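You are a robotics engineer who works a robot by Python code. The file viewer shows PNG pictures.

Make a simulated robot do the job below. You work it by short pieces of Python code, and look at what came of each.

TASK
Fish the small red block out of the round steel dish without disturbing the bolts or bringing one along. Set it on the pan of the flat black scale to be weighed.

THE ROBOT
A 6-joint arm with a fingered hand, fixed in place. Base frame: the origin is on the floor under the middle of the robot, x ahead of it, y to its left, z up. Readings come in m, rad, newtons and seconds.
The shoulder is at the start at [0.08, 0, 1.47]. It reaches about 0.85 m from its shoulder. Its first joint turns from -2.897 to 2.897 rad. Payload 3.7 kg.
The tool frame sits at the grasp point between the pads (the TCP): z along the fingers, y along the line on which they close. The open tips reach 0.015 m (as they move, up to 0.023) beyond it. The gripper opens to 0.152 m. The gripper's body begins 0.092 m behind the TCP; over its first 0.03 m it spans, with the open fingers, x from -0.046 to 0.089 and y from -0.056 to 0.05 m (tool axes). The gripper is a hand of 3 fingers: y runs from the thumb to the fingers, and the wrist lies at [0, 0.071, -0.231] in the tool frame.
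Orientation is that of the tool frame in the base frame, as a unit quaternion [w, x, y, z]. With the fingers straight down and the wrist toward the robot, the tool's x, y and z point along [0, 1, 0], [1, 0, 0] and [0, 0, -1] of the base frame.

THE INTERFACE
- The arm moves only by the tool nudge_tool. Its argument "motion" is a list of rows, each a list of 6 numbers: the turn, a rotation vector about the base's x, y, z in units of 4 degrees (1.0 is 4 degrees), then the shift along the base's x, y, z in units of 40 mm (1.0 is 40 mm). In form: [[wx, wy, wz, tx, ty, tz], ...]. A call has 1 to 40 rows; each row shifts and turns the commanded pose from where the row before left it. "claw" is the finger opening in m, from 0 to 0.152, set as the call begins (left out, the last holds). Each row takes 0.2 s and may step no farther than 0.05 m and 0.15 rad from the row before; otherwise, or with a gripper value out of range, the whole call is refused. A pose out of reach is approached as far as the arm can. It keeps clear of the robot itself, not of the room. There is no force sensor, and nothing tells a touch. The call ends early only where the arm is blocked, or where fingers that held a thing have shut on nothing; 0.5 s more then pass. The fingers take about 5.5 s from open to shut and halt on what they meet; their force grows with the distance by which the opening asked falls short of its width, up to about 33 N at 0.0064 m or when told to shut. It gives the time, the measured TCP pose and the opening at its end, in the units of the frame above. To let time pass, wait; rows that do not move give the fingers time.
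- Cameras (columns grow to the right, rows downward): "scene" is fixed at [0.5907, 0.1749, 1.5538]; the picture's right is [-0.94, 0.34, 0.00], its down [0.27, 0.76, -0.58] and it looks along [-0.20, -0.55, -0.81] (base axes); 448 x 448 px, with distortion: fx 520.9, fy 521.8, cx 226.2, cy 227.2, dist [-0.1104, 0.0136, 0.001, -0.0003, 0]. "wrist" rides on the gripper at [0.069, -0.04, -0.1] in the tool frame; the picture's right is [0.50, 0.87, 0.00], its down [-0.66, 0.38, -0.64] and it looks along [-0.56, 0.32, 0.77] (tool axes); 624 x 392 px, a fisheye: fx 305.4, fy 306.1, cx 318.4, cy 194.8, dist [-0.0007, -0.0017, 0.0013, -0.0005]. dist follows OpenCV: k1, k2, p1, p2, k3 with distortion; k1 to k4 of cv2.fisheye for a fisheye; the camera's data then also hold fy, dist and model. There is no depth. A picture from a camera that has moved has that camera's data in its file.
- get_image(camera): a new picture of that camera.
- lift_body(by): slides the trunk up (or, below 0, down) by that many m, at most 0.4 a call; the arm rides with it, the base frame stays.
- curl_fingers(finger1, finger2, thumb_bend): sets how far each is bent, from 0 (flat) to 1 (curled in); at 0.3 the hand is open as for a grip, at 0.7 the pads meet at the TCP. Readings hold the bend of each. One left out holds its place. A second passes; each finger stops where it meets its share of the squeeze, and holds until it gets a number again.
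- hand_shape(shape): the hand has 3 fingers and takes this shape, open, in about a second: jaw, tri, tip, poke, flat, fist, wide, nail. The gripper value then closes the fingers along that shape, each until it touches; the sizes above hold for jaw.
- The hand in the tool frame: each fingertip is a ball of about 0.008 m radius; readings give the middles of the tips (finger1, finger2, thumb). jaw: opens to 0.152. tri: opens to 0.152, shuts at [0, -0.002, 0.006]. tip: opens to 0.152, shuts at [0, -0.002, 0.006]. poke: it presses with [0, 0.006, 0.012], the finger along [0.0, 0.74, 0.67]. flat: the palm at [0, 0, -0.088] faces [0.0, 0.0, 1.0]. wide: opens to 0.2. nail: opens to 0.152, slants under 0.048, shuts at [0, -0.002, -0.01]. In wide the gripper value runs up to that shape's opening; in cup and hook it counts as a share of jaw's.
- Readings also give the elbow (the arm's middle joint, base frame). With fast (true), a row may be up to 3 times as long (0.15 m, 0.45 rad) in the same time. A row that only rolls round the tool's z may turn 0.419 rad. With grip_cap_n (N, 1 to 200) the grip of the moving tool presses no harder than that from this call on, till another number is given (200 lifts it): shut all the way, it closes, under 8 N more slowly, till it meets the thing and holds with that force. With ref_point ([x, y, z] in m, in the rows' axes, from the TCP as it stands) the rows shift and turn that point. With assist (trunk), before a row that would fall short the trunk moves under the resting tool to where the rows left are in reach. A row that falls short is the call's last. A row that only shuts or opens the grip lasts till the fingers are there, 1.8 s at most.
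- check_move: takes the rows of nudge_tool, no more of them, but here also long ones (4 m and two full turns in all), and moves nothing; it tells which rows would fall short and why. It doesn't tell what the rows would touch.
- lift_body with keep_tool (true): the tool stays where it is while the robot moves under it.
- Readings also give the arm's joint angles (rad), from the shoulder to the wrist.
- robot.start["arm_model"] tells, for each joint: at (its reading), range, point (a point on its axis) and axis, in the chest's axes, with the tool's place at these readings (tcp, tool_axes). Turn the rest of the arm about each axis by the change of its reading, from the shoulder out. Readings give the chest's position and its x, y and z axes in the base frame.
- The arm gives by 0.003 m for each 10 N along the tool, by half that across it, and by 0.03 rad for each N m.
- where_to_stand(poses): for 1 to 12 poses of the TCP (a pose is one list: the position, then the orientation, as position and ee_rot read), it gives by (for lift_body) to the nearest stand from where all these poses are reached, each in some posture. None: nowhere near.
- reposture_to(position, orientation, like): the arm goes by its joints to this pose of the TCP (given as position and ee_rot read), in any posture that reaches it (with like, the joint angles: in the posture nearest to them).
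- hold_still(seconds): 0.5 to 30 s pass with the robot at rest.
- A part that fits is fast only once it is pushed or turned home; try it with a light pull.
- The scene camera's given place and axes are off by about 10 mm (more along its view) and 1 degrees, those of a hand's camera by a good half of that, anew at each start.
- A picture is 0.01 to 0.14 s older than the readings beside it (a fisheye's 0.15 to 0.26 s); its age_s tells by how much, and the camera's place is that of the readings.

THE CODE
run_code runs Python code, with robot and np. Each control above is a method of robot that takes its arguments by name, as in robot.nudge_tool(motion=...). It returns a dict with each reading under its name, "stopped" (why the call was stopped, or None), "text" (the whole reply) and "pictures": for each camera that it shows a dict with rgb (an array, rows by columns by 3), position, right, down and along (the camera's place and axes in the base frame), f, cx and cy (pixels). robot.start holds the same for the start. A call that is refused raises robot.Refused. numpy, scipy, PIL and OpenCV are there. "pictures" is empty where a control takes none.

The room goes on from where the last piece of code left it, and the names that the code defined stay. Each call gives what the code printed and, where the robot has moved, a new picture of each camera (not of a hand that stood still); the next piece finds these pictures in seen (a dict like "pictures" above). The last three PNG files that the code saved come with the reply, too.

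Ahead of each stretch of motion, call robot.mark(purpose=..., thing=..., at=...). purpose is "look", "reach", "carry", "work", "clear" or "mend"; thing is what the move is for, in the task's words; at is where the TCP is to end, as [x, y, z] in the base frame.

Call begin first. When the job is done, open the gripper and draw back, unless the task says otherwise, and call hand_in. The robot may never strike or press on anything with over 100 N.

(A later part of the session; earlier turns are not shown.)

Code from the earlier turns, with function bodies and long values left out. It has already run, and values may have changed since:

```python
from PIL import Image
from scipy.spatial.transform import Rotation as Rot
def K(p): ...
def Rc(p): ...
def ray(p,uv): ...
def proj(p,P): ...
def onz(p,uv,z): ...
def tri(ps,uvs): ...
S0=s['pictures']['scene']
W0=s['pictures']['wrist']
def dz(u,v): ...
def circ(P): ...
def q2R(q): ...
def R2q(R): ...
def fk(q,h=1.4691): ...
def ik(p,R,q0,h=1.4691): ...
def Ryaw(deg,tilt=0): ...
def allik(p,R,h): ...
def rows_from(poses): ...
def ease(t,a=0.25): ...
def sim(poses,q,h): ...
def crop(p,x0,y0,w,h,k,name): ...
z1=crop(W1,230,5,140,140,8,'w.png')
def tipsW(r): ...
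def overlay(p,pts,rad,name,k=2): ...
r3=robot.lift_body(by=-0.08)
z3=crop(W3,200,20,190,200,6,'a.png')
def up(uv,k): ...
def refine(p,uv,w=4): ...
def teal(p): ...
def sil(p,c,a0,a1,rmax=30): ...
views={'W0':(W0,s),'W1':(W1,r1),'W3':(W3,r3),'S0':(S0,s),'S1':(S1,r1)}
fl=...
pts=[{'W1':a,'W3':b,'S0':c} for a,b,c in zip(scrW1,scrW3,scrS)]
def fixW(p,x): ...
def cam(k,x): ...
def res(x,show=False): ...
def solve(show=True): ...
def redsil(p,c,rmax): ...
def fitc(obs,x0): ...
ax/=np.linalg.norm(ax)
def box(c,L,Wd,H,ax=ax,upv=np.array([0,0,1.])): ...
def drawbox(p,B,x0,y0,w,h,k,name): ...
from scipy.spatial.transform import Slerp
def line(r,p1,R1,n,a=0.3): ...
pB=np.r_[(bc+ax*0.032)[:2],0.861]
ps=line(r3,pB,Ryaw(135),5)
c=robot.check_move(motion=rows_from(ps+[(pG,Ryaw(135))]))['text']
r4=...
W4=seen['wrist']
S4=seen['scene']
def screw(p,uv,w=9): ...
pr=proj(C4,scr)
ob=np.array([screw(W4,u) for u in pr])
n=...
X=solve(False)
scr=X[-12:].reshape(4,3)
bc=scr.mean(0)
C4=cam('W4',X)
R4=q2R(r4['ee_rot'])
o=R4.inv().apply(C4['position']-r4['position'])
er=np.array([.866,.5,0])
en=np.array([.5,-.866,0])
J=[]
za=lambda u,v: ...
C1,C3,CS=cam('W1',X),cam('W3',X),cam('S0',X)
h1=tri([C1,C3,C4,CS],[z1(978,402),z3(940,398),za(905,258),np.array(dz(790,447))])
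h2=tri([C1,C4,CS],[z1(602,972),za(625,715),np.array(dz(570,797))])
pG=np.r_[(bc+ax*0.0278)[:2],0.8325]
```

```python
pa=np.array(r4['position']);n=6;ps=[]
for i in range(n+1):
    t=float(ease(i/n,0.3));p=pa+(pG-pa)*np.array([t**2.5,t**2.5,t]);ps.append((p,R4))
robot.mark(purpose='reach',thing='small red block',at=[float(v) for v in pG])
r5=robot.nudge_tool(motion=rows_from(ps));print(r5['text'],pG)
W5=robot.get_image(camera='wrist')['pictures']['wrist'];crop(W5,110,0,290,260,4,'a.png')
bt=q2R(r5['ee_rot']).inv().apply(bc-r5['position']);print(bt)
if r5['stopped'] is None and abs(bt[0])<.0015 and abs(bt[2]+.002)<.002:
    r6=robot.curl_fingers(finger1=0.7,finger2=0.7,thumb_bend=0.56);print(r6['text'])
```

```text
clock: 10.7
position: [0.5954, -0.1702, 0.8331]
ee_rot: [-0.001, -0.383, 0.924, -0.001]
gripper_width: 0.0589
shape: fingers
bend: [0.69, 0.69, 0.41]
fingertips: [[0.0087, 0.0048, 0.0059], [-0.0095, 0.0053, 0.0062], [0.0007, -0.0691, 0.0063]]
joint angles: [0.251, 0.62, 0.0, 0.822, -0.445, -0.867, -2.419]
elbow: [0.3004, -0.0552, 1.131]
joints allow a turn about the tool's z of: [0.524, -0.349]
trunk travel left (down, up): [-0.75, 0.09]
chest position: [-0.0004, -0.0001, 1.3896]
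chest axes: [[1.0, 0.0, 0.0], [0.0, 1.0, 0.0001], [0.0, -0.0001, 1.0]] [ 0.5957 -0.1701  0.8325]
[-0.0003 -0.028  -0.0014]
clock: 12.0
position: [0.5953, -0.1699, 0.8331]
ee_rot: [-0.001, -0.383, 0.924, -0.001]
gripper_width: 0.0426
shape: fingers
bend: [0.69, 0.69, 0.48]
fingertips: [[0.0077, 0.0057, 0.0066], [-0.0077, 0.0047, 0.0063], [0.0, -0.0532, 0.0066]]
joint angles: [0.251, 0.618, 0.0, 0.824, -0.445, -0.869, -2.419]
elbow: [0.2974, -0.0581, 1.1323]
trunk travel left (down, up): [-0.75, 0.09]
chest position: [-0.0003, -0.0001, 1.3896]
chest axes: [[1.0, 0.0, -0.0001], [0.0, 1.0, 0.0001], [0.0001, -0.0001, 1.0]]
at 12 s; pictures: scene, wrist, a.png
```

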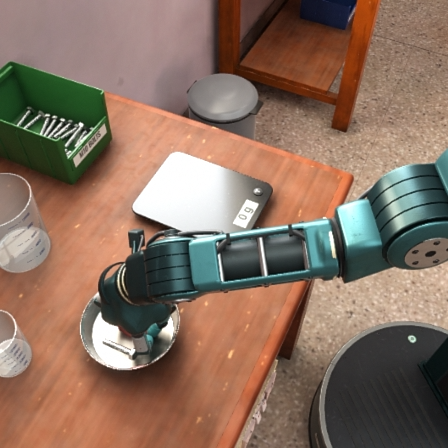

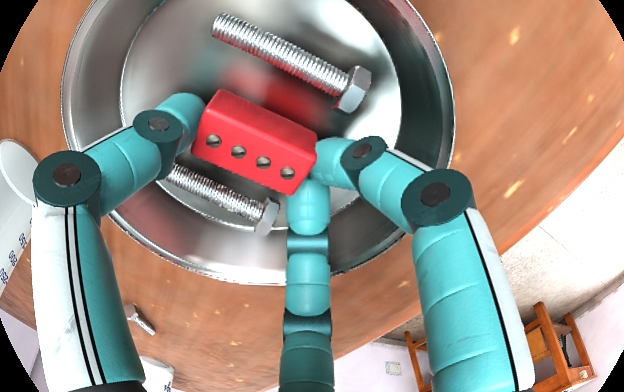

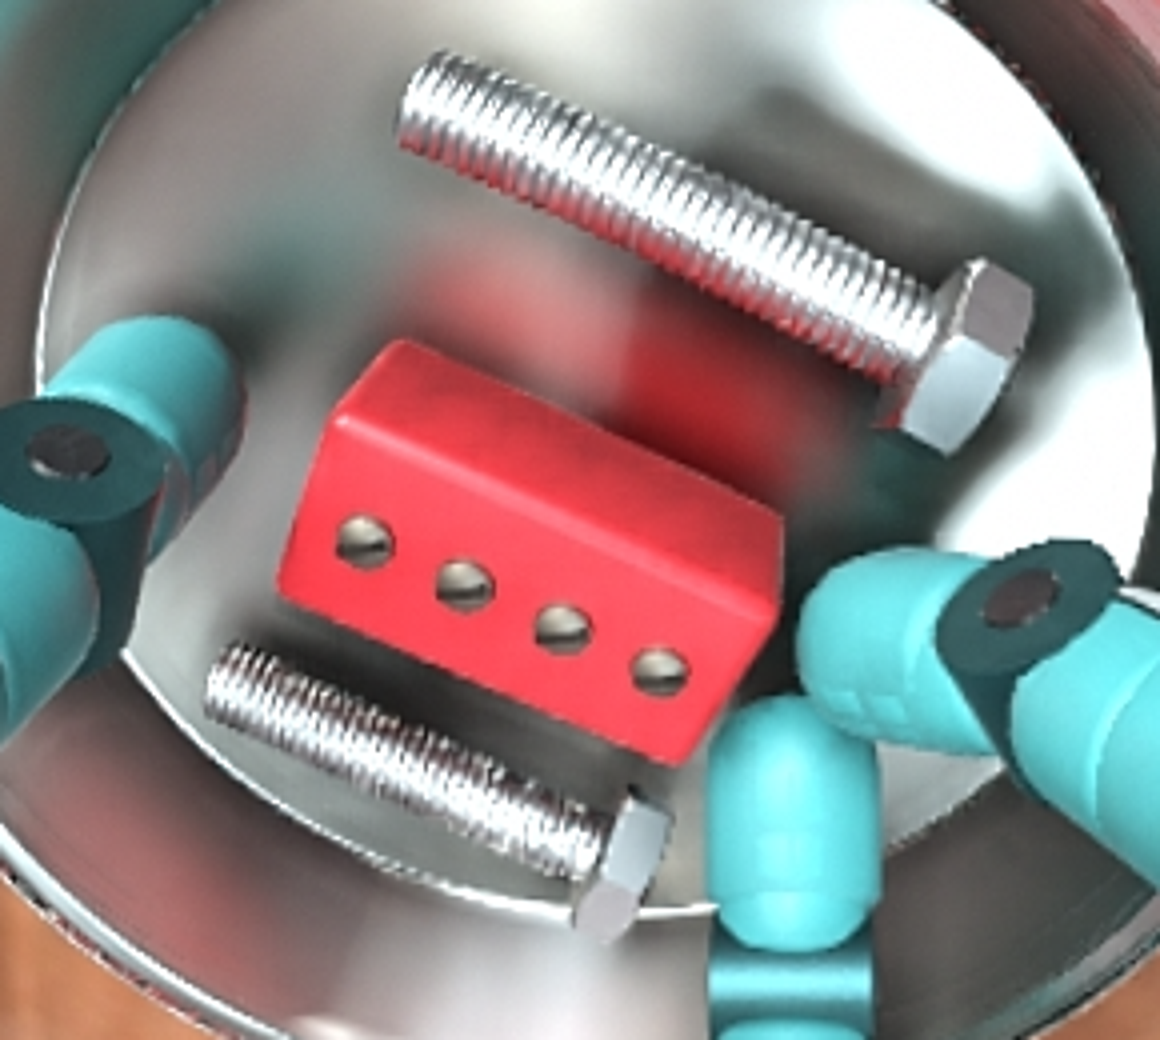

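```python
W6=seen['wrist'];S6=seen['scene']
zw0=crop(W0,140,360,160,32,9,'a.png');zs0=crop(S0,125,140,160,120,8,'b.png');z6=crop(W6,110,0,290,260,4,'c.png')
C0=cam('W0',X)
for z in (0.812,0.816,0.82,0.824):
    Pq=onz(CS,up([[828,558],[715,762],[773,575],[738,642]],3),z)
    print(z,((proj(C0,Pq)-[140,360]+.5)*9-.5).round())
```

```text
0.812 [[  44.  168.]
 [1037.  259.]
 [ 280.  241.]
 [ 577.  273.]]
0.816 [[  49.  192.]
 [1049.  287.]
 [ 287.  265.]
 [ 585.  298.]]
0.82 [[  55.  217.]
 [1061.  316.]
 [ 294.  289.]
 [ 594.  323.]]
0.824 [[  60.  241.]
 [1074.  345.]
 [ 300.  313.]
 [ 603.  349.]]
at 12 s; pictures: a.png, b.png, c.png
```

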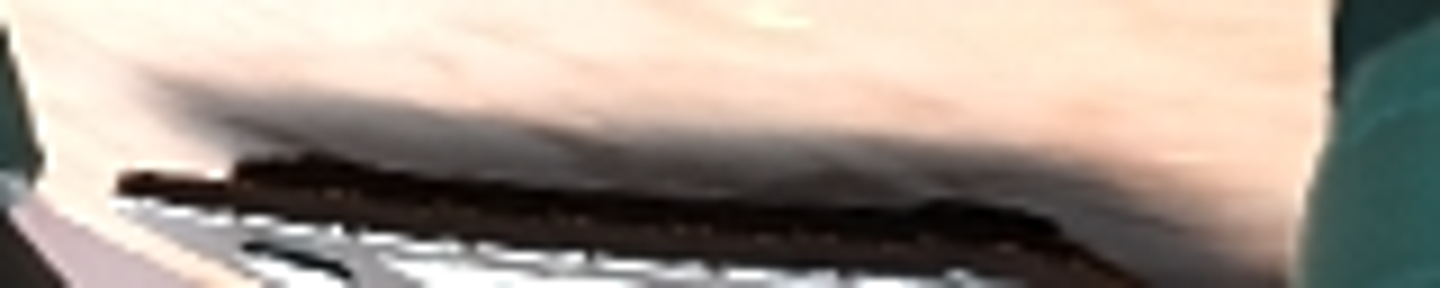

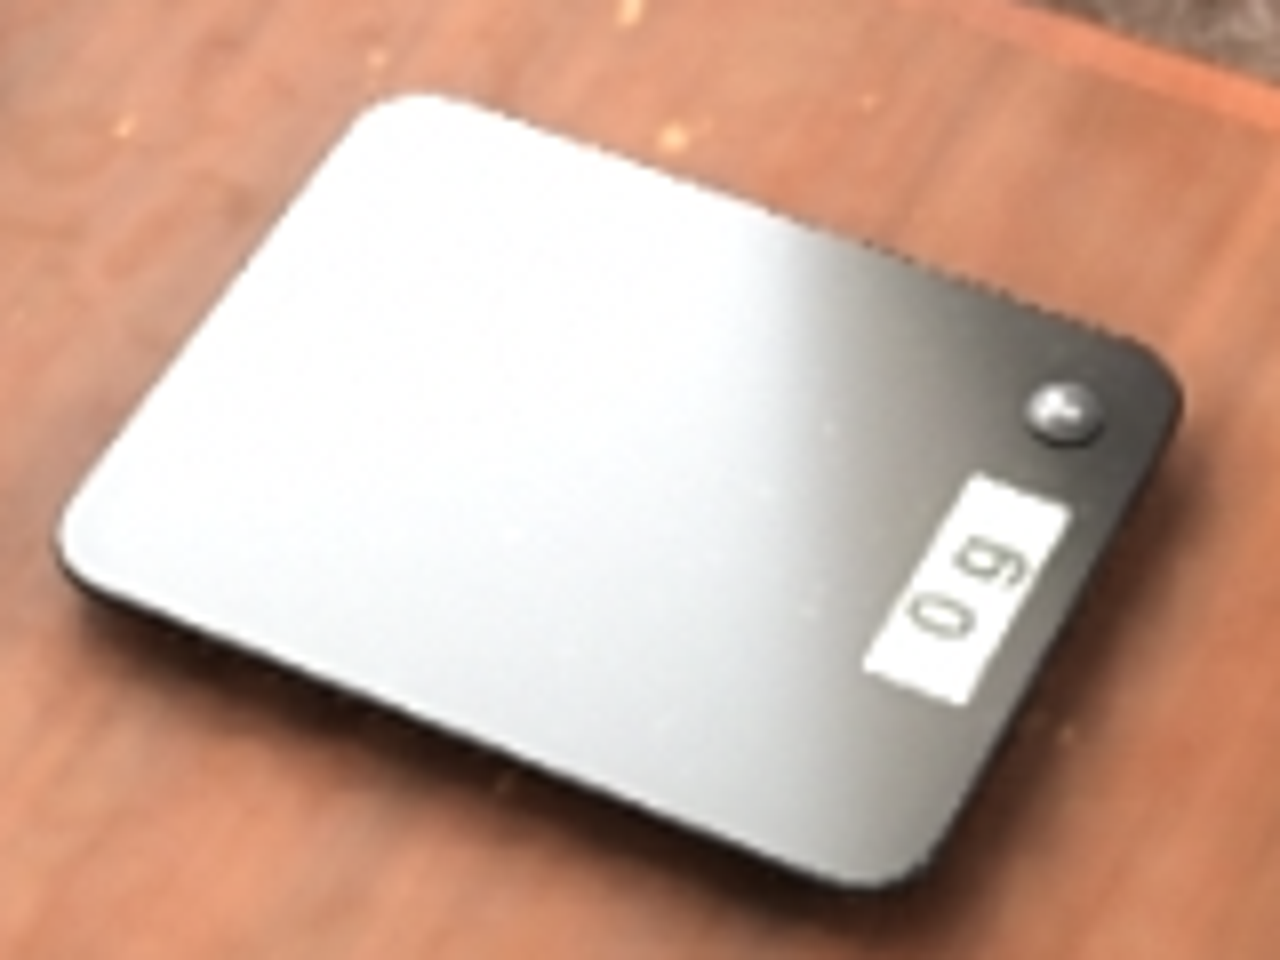

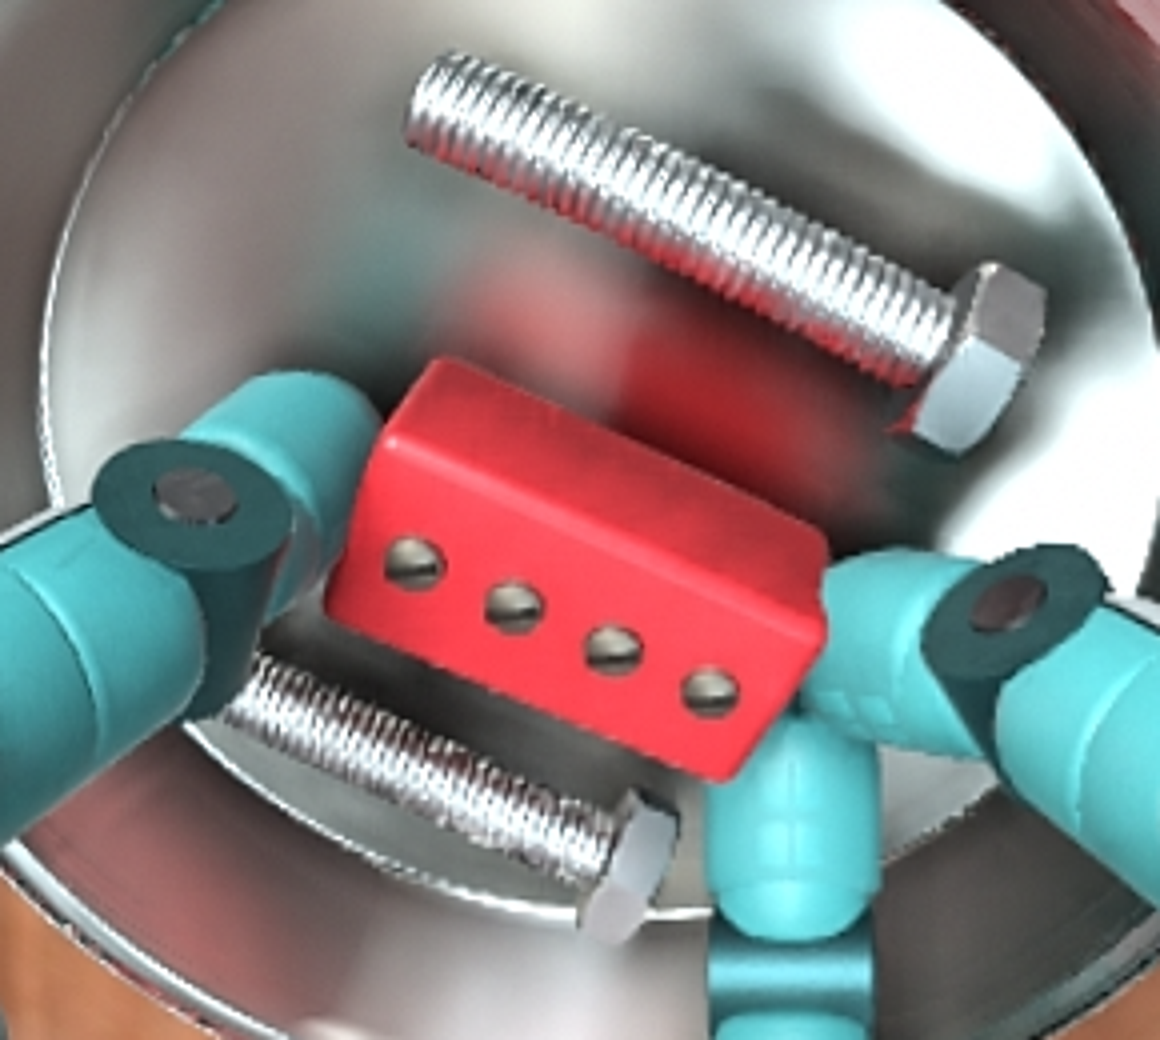

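```python
Q=onz(CS,up([[520,447],[828,558],[715,762],[388,630]],3),0.815);sc=Q.mean(0);print(Q,sc)
panc=sc-ax*0.012
YP=108;Rp=Ryaw(YP);pP=np.r_[(panc+Rp.apply([0,0.0245,0]))[:2],0.8335]
pa=np.array(r6['position']);Ra=q2R(r6['ee_rot']);sl=Slerp([0,1],Rot.concatenate([Ra,Rp]))
n=18;ps=[]
for i in range(n+1):
    u=float(ease((i-4)/13,0.35));z=pa[2]+0.062*float(ease(i/7,0.45))-0.037*float(ease((i-12)/6,0.45))
    ps.append((np.r_[(pa+(pP-pa)*u)[:2],z],sl(u)))
print(np.array([p for p,_ in ps]))
c=robot.check_move(motion=rows_from(ps+[(pP,Rp)]))['text'];print(c)
if c.startswith('every row'):
    robot.mark(purpose='carry',thing='small red block',at=[float(v) for v in pP])
    r7=robot.nudge_tool(motion=rows_from(ps));print(r7['text'])
```

```text
[[ 0.4484 -0.5402  0.815 ]
 [ 0.2928 -0.3848  0.815 ]
 [ 0.4117 -0.2659  0.815 ]
 [ 0.5657 -0.4193  0.815 ]] [ 0.4296 -0.4026  0.815 ]
[[ 0.5953 -0.1699  0.8331]
 [ 0.5953 -0.1699  0.8357]
 [ 0.5953 -0.1699  0.8433]
 [ 0.5953 -0.1699  0.8561]
 [ 0.5953 -0.1699  0.8721]
 [ 0.5932 -0.1727  0.8849]
 [ 0.5867 -0.1812  0.8925]
 [ 0.576  -0.1954  0.8951]
 [ 0.561  -0.2152  0.8951]
 [ 0.5422 -0.2401  0.8951]
 [ 0.5227 -0.2659  0.8951]
 [ 0.5032 -0.2917  0.8951]
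 [ 0.4837 -0.3175  0.8951]
 [ 0.4648 -0.3424  0.893 ]
 [ 0.4498 -0.3622  0.8868]
 [ 0.4391 -0.3764  0.8766]
 [ 0.4327 -0.3849  0.8664]
 [ 0.4306 -0.3877  0.8602]
 [ 0.4306 -0.3877  0.8581]]
every row is in reach
fingertips at the last pose, as now bent (base frame): [[0.422, -0.385, 0.827], [0.437, -0.38, 0.827], [0.448, -0.438, 0.825]]
clock: 16.1
position: [0.431, -0.3876, 0.8586]
ee_rot: [0.0, -0.156, 0.988, 0.001]
gripper_width: 0.0426
shape: fingers
bend: [0.7, 0.7, 0.48]
fingertips: [[0.008, 0.0033, 0.006], [-0.0084, 0.004, 0.0061], [0.0, -0.0532, 0.0066]]
joint angles: [0.77, 0.51, 0.0, 1.117, -0.361, -1.021, -2.562]
elbow: [0.2205, -0.1362, 1.1081]
joints allow a turn about the tool's z of: [1.047, -0.175]
trunk travel left (down, up): [-0.75, 0.09]
chest position: [-0.0003, -0.0003, 1.3896]
chest axes: [[1.0, 0.0, 0.0], [0.0, 1.0, 0.0002], [0.0, -0.0002, 1.0]]
at 16 s; pictures: scene, wrist
```

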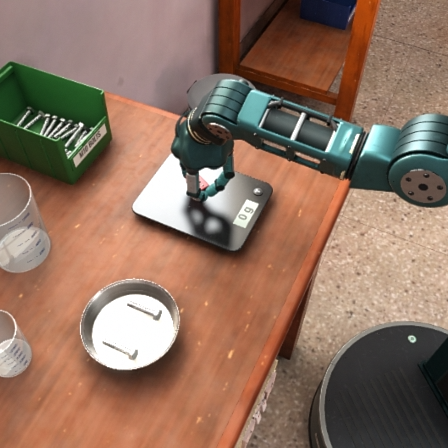

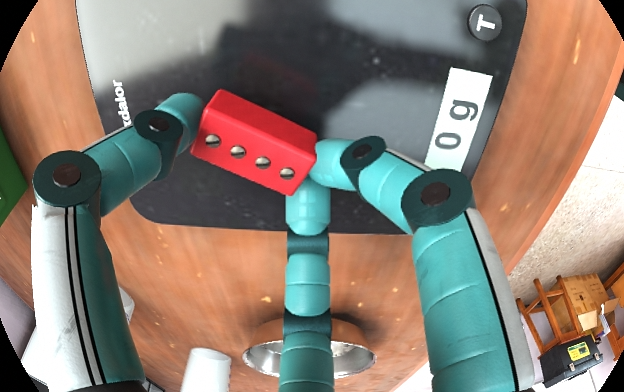

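```python
W7=seen['wrist'];S7=seen['scene'];views['W7']=(W7,r7);C7=cam('W7',X)
z7=crop(W7,400,0,150,190,6,'a.png')
print(tri([C7,CS],[np.array([450.3,67.3]),zs0(975,470)]))
print(tri([C7,CS],[np.array([492.5,75.3]),zs0(1075,510)]))
print(tri([C7,CS],[np.array([485,22]),zs0(1065,410)]))
for z in (0.812,0.815,0.818):
    E=onz(C7,[[76,10],[84,60],[97,110],[526,15],[514,70],[495,120]],z);Es=onz(CS,[zs0(330,150),zs0(110,455),zs0(1150,465),zs0(965,785)],z)
    print(z,E@ax,Es@ax)
```

```text
(array([ 0.3572, -0.3712,  0.819 ]), [array([ 0.7, -0.3]), array([-0.2,  0.1])])
(array([ 0.3394, -0.3537,  0.8179]), [array([ 0.6, -0.3]), array([-0.2,  0.1])])
(array([ 0.3309, -0.3806,  0.8196]), [array([-0.1,  0.1]), array([0., 0.])])
0.812 [-0.7024 -0.7031 -0.7028 -0.4754 -0.4737 -0.4755] [-0.7006 -0.6989 -0.4811 -0.4826]
0.815 [-0.6998 -0.7004 -0.7001 -0.4776 -0.476  -0.4777] [-0.6989 -0.6973 -0.4803 -0.4818]
0.818 [-0.6972 -0.6978 -0.6975 -0.4799 -0.4783 -0.48  ] [-0.6973 -0.6957 -0.4796 -0.481 ]
at 16 s; pictures: a.png
```

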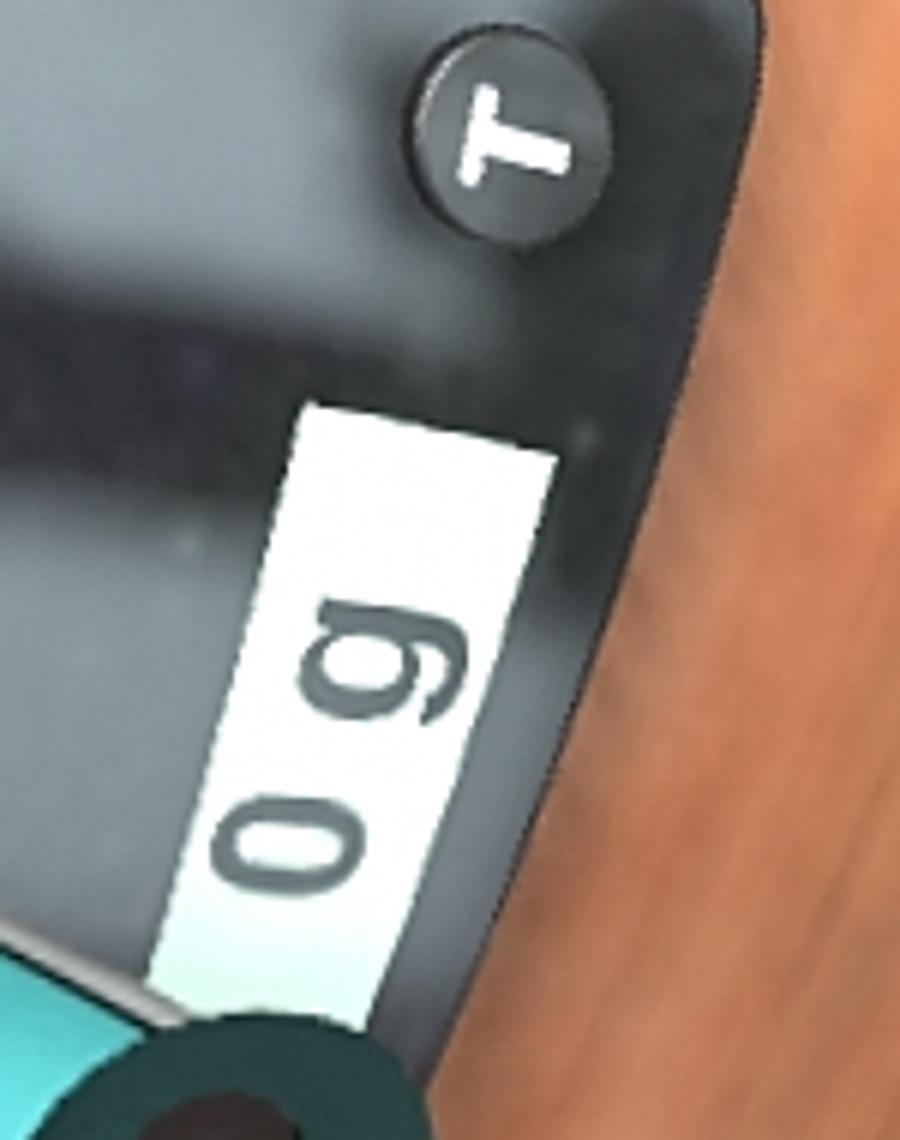

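```python
pa=np.array(r7['position']);pP=np.r_[pa[:2],0.8363];R7=q2R(r7['ee_rot'])
ps=[(pa+(pP-pa)*t,R7) for t in (0,0.15,0.45,0.72,0.88,0.96,1.0)]
robot.mark(purpose='carry',thing='small red block',at=[float(v) for v in pP])
r8=robot.nudge_tool(motion=rows_from(ps));print(r8['text'])
```

```text
clock: 17.5
position: [0.4309, -0.3869, 0.8362]
ee_rot: [-0.001, -0.157, 0.988, -0.002]
gripper_width: 0.0424
shape: fingers
bend: [0.7, 0.7, 0.48]
fingertips: [[0.008, 0.0033, 0.006], [-0.0084, 0.004, 0.0061], [0.0, -0.0532, 0.0066]]
joint angles: [0.77, 0.517, 0.0, 1.019, -0.384, -0.935, -2.522]
elbow: [0.2234, -0.1403, 1.1115]
joints allow a turn about the tool's z of: [0.873, -0.175]
trunk travel left (down, up): [-0.75, 0.09]
chest position: [-0.0009, 0.0004, 1.3897]
chest axes: [[1.0, 0.0, 0.0004], [0.0, 1.0, -0.0003], [-0.0004, 0.0003, 1.0]]
at 17 s; pictures: scene, wrist
```

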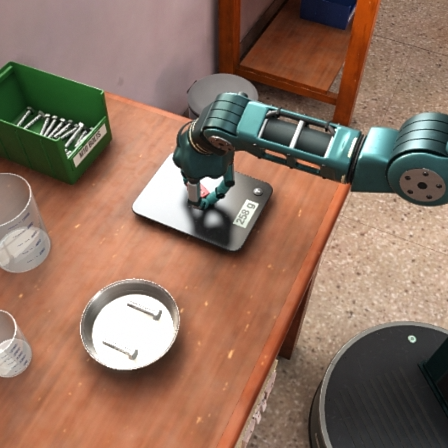

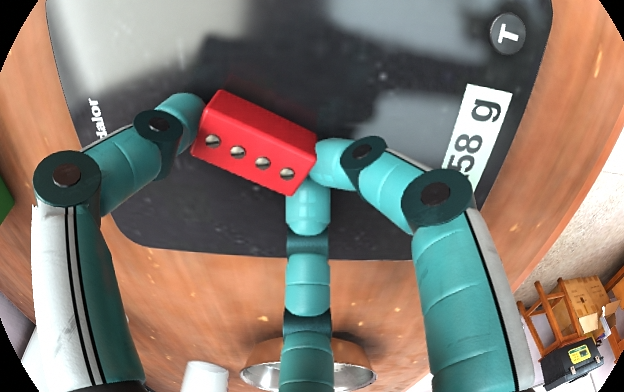

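```python
pa=np.array(r8['position']);pE=pa+[-0.01,0.01,0.13]
robot.mark(purpose='clear',thing='small red block',at=[float(v) for v in pE])
r9=robot.curl_fingers(finger1=0.62,finger2=0.62,thumb_bend=0.41);print(r9['text'])
n=8;ps=[(pa+(pE-pa)*np.array([t**2,t**2,t]),R7) for t in [float(ease(i/n,0.4)) for i in range(n+1)]]
c=robot.check_move(motion=rows_from(ps))['text'];print(c)
if c.startswith('every row') and r9['gripper_width']>0.052:
    r10=robot.nudge_tool(motion=rows_from(ps),claw=0.152);print(r10['text'])
```

```text
clock: 18.7
position: [0.4313, -0.3871, 0.8334]
ee_rot: [0.001, -0.157, 0.988, 0.004]
gripper_width: 0.0601
shape: fingers
bend: [0.65, 0.65, 0.42]
fingertips: [[0.0148, 0.0088, 0.0061], [-0.0148, 0.0087, 0.0069], [0.0, -0.0652, 0.0071]]
joint angles: [0.773, 0.52, 0.0, 1.009, -0.375, -0.93, -2.525]
elbow: [0.2246, -0.1398, 1.112]
trunk travel left (down, up): [-0.75, 0.09]
chest position: [-0.0003, -0.0002, 1.3896]
chest axes: [[1.0, 0.0, -0.0001], [0.0, 1.0, 0.0001], [0.0001, -0.0001, 1.0]]
every row is in reach
fingertips at the last pose, as now bent (base frame): [[0.404, -0.374, 0.959], [0.433, -0.364, 0.959], [0.441, -0.439, 0.959]]
clock: 20.7
position: [0.42, -0.3781, 0.9662]
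ee_rot: [0.001, -0.157, 0.988, 0.004]
gripper_width: 0.1515
shape: jaw
bend: [0.3, 0.3, 0.3]
fingertips: [[0.0729, 0.0413, 0.0056], [-0.0742, 0.0419, 0.0055], [0.0, -0.0854, 0.007]]
joint angles: [0.777, 0.513, 0.0, 1.529, -0.3, -1.414, -2.71]
elbow: [0.2222, -0.1384, 1.1089]
joints allow a turn about the tool's z of: [1.396, -0.175]
trunk travel left (down, up): [-0.75, 0.09]
chest position: [-0.0004, -0.0001, 1.3896]
chest axes: [[1.0, 0.0, 0.0], [0.0, 1.0, 0.0001], [0.0, -0.0001, 1.0]]
at 21 s; pictures: scene, wrist
```

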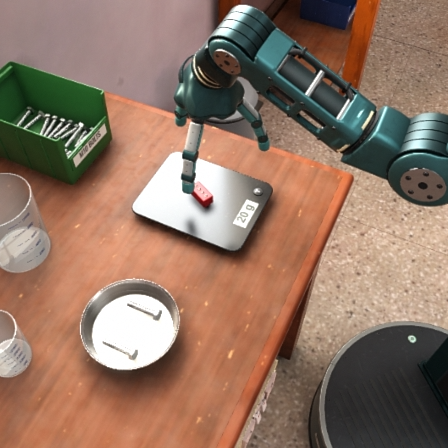

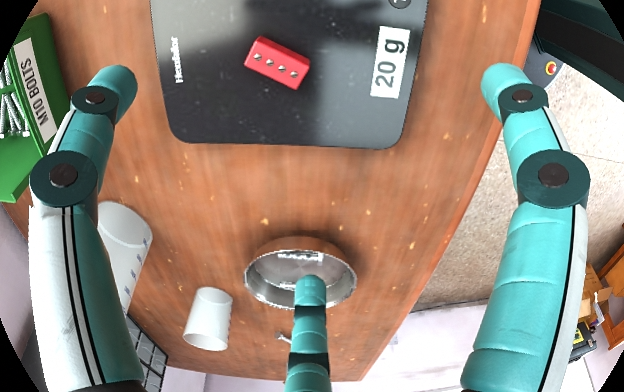

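```python
a=S0['rgb'][270:380,72:188];b=seen['scene']['rgb'][270:380,72:188]
d=np.clip(np.abs(a.astype(int)-b)*2,0,255).astype(np.uint8)
Image.fromarray(np.hstack([a,b,d])).resize((116*3*4,440),Image.BICUBIC).save('a.png')
```

```text
at 21 s; pictures: a.png
```

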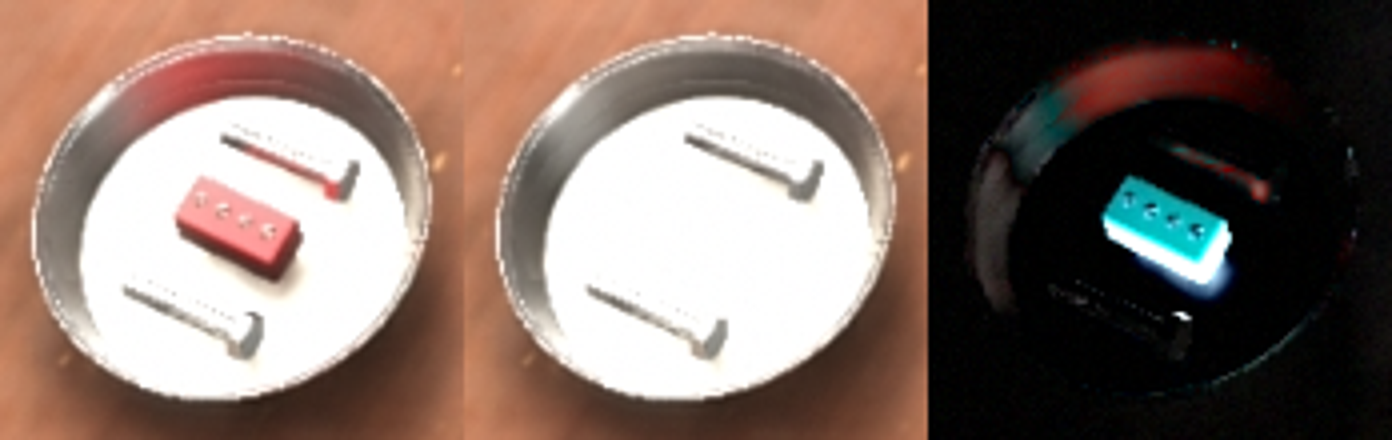

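Request:
hand_in()

```text
Handed in.
```

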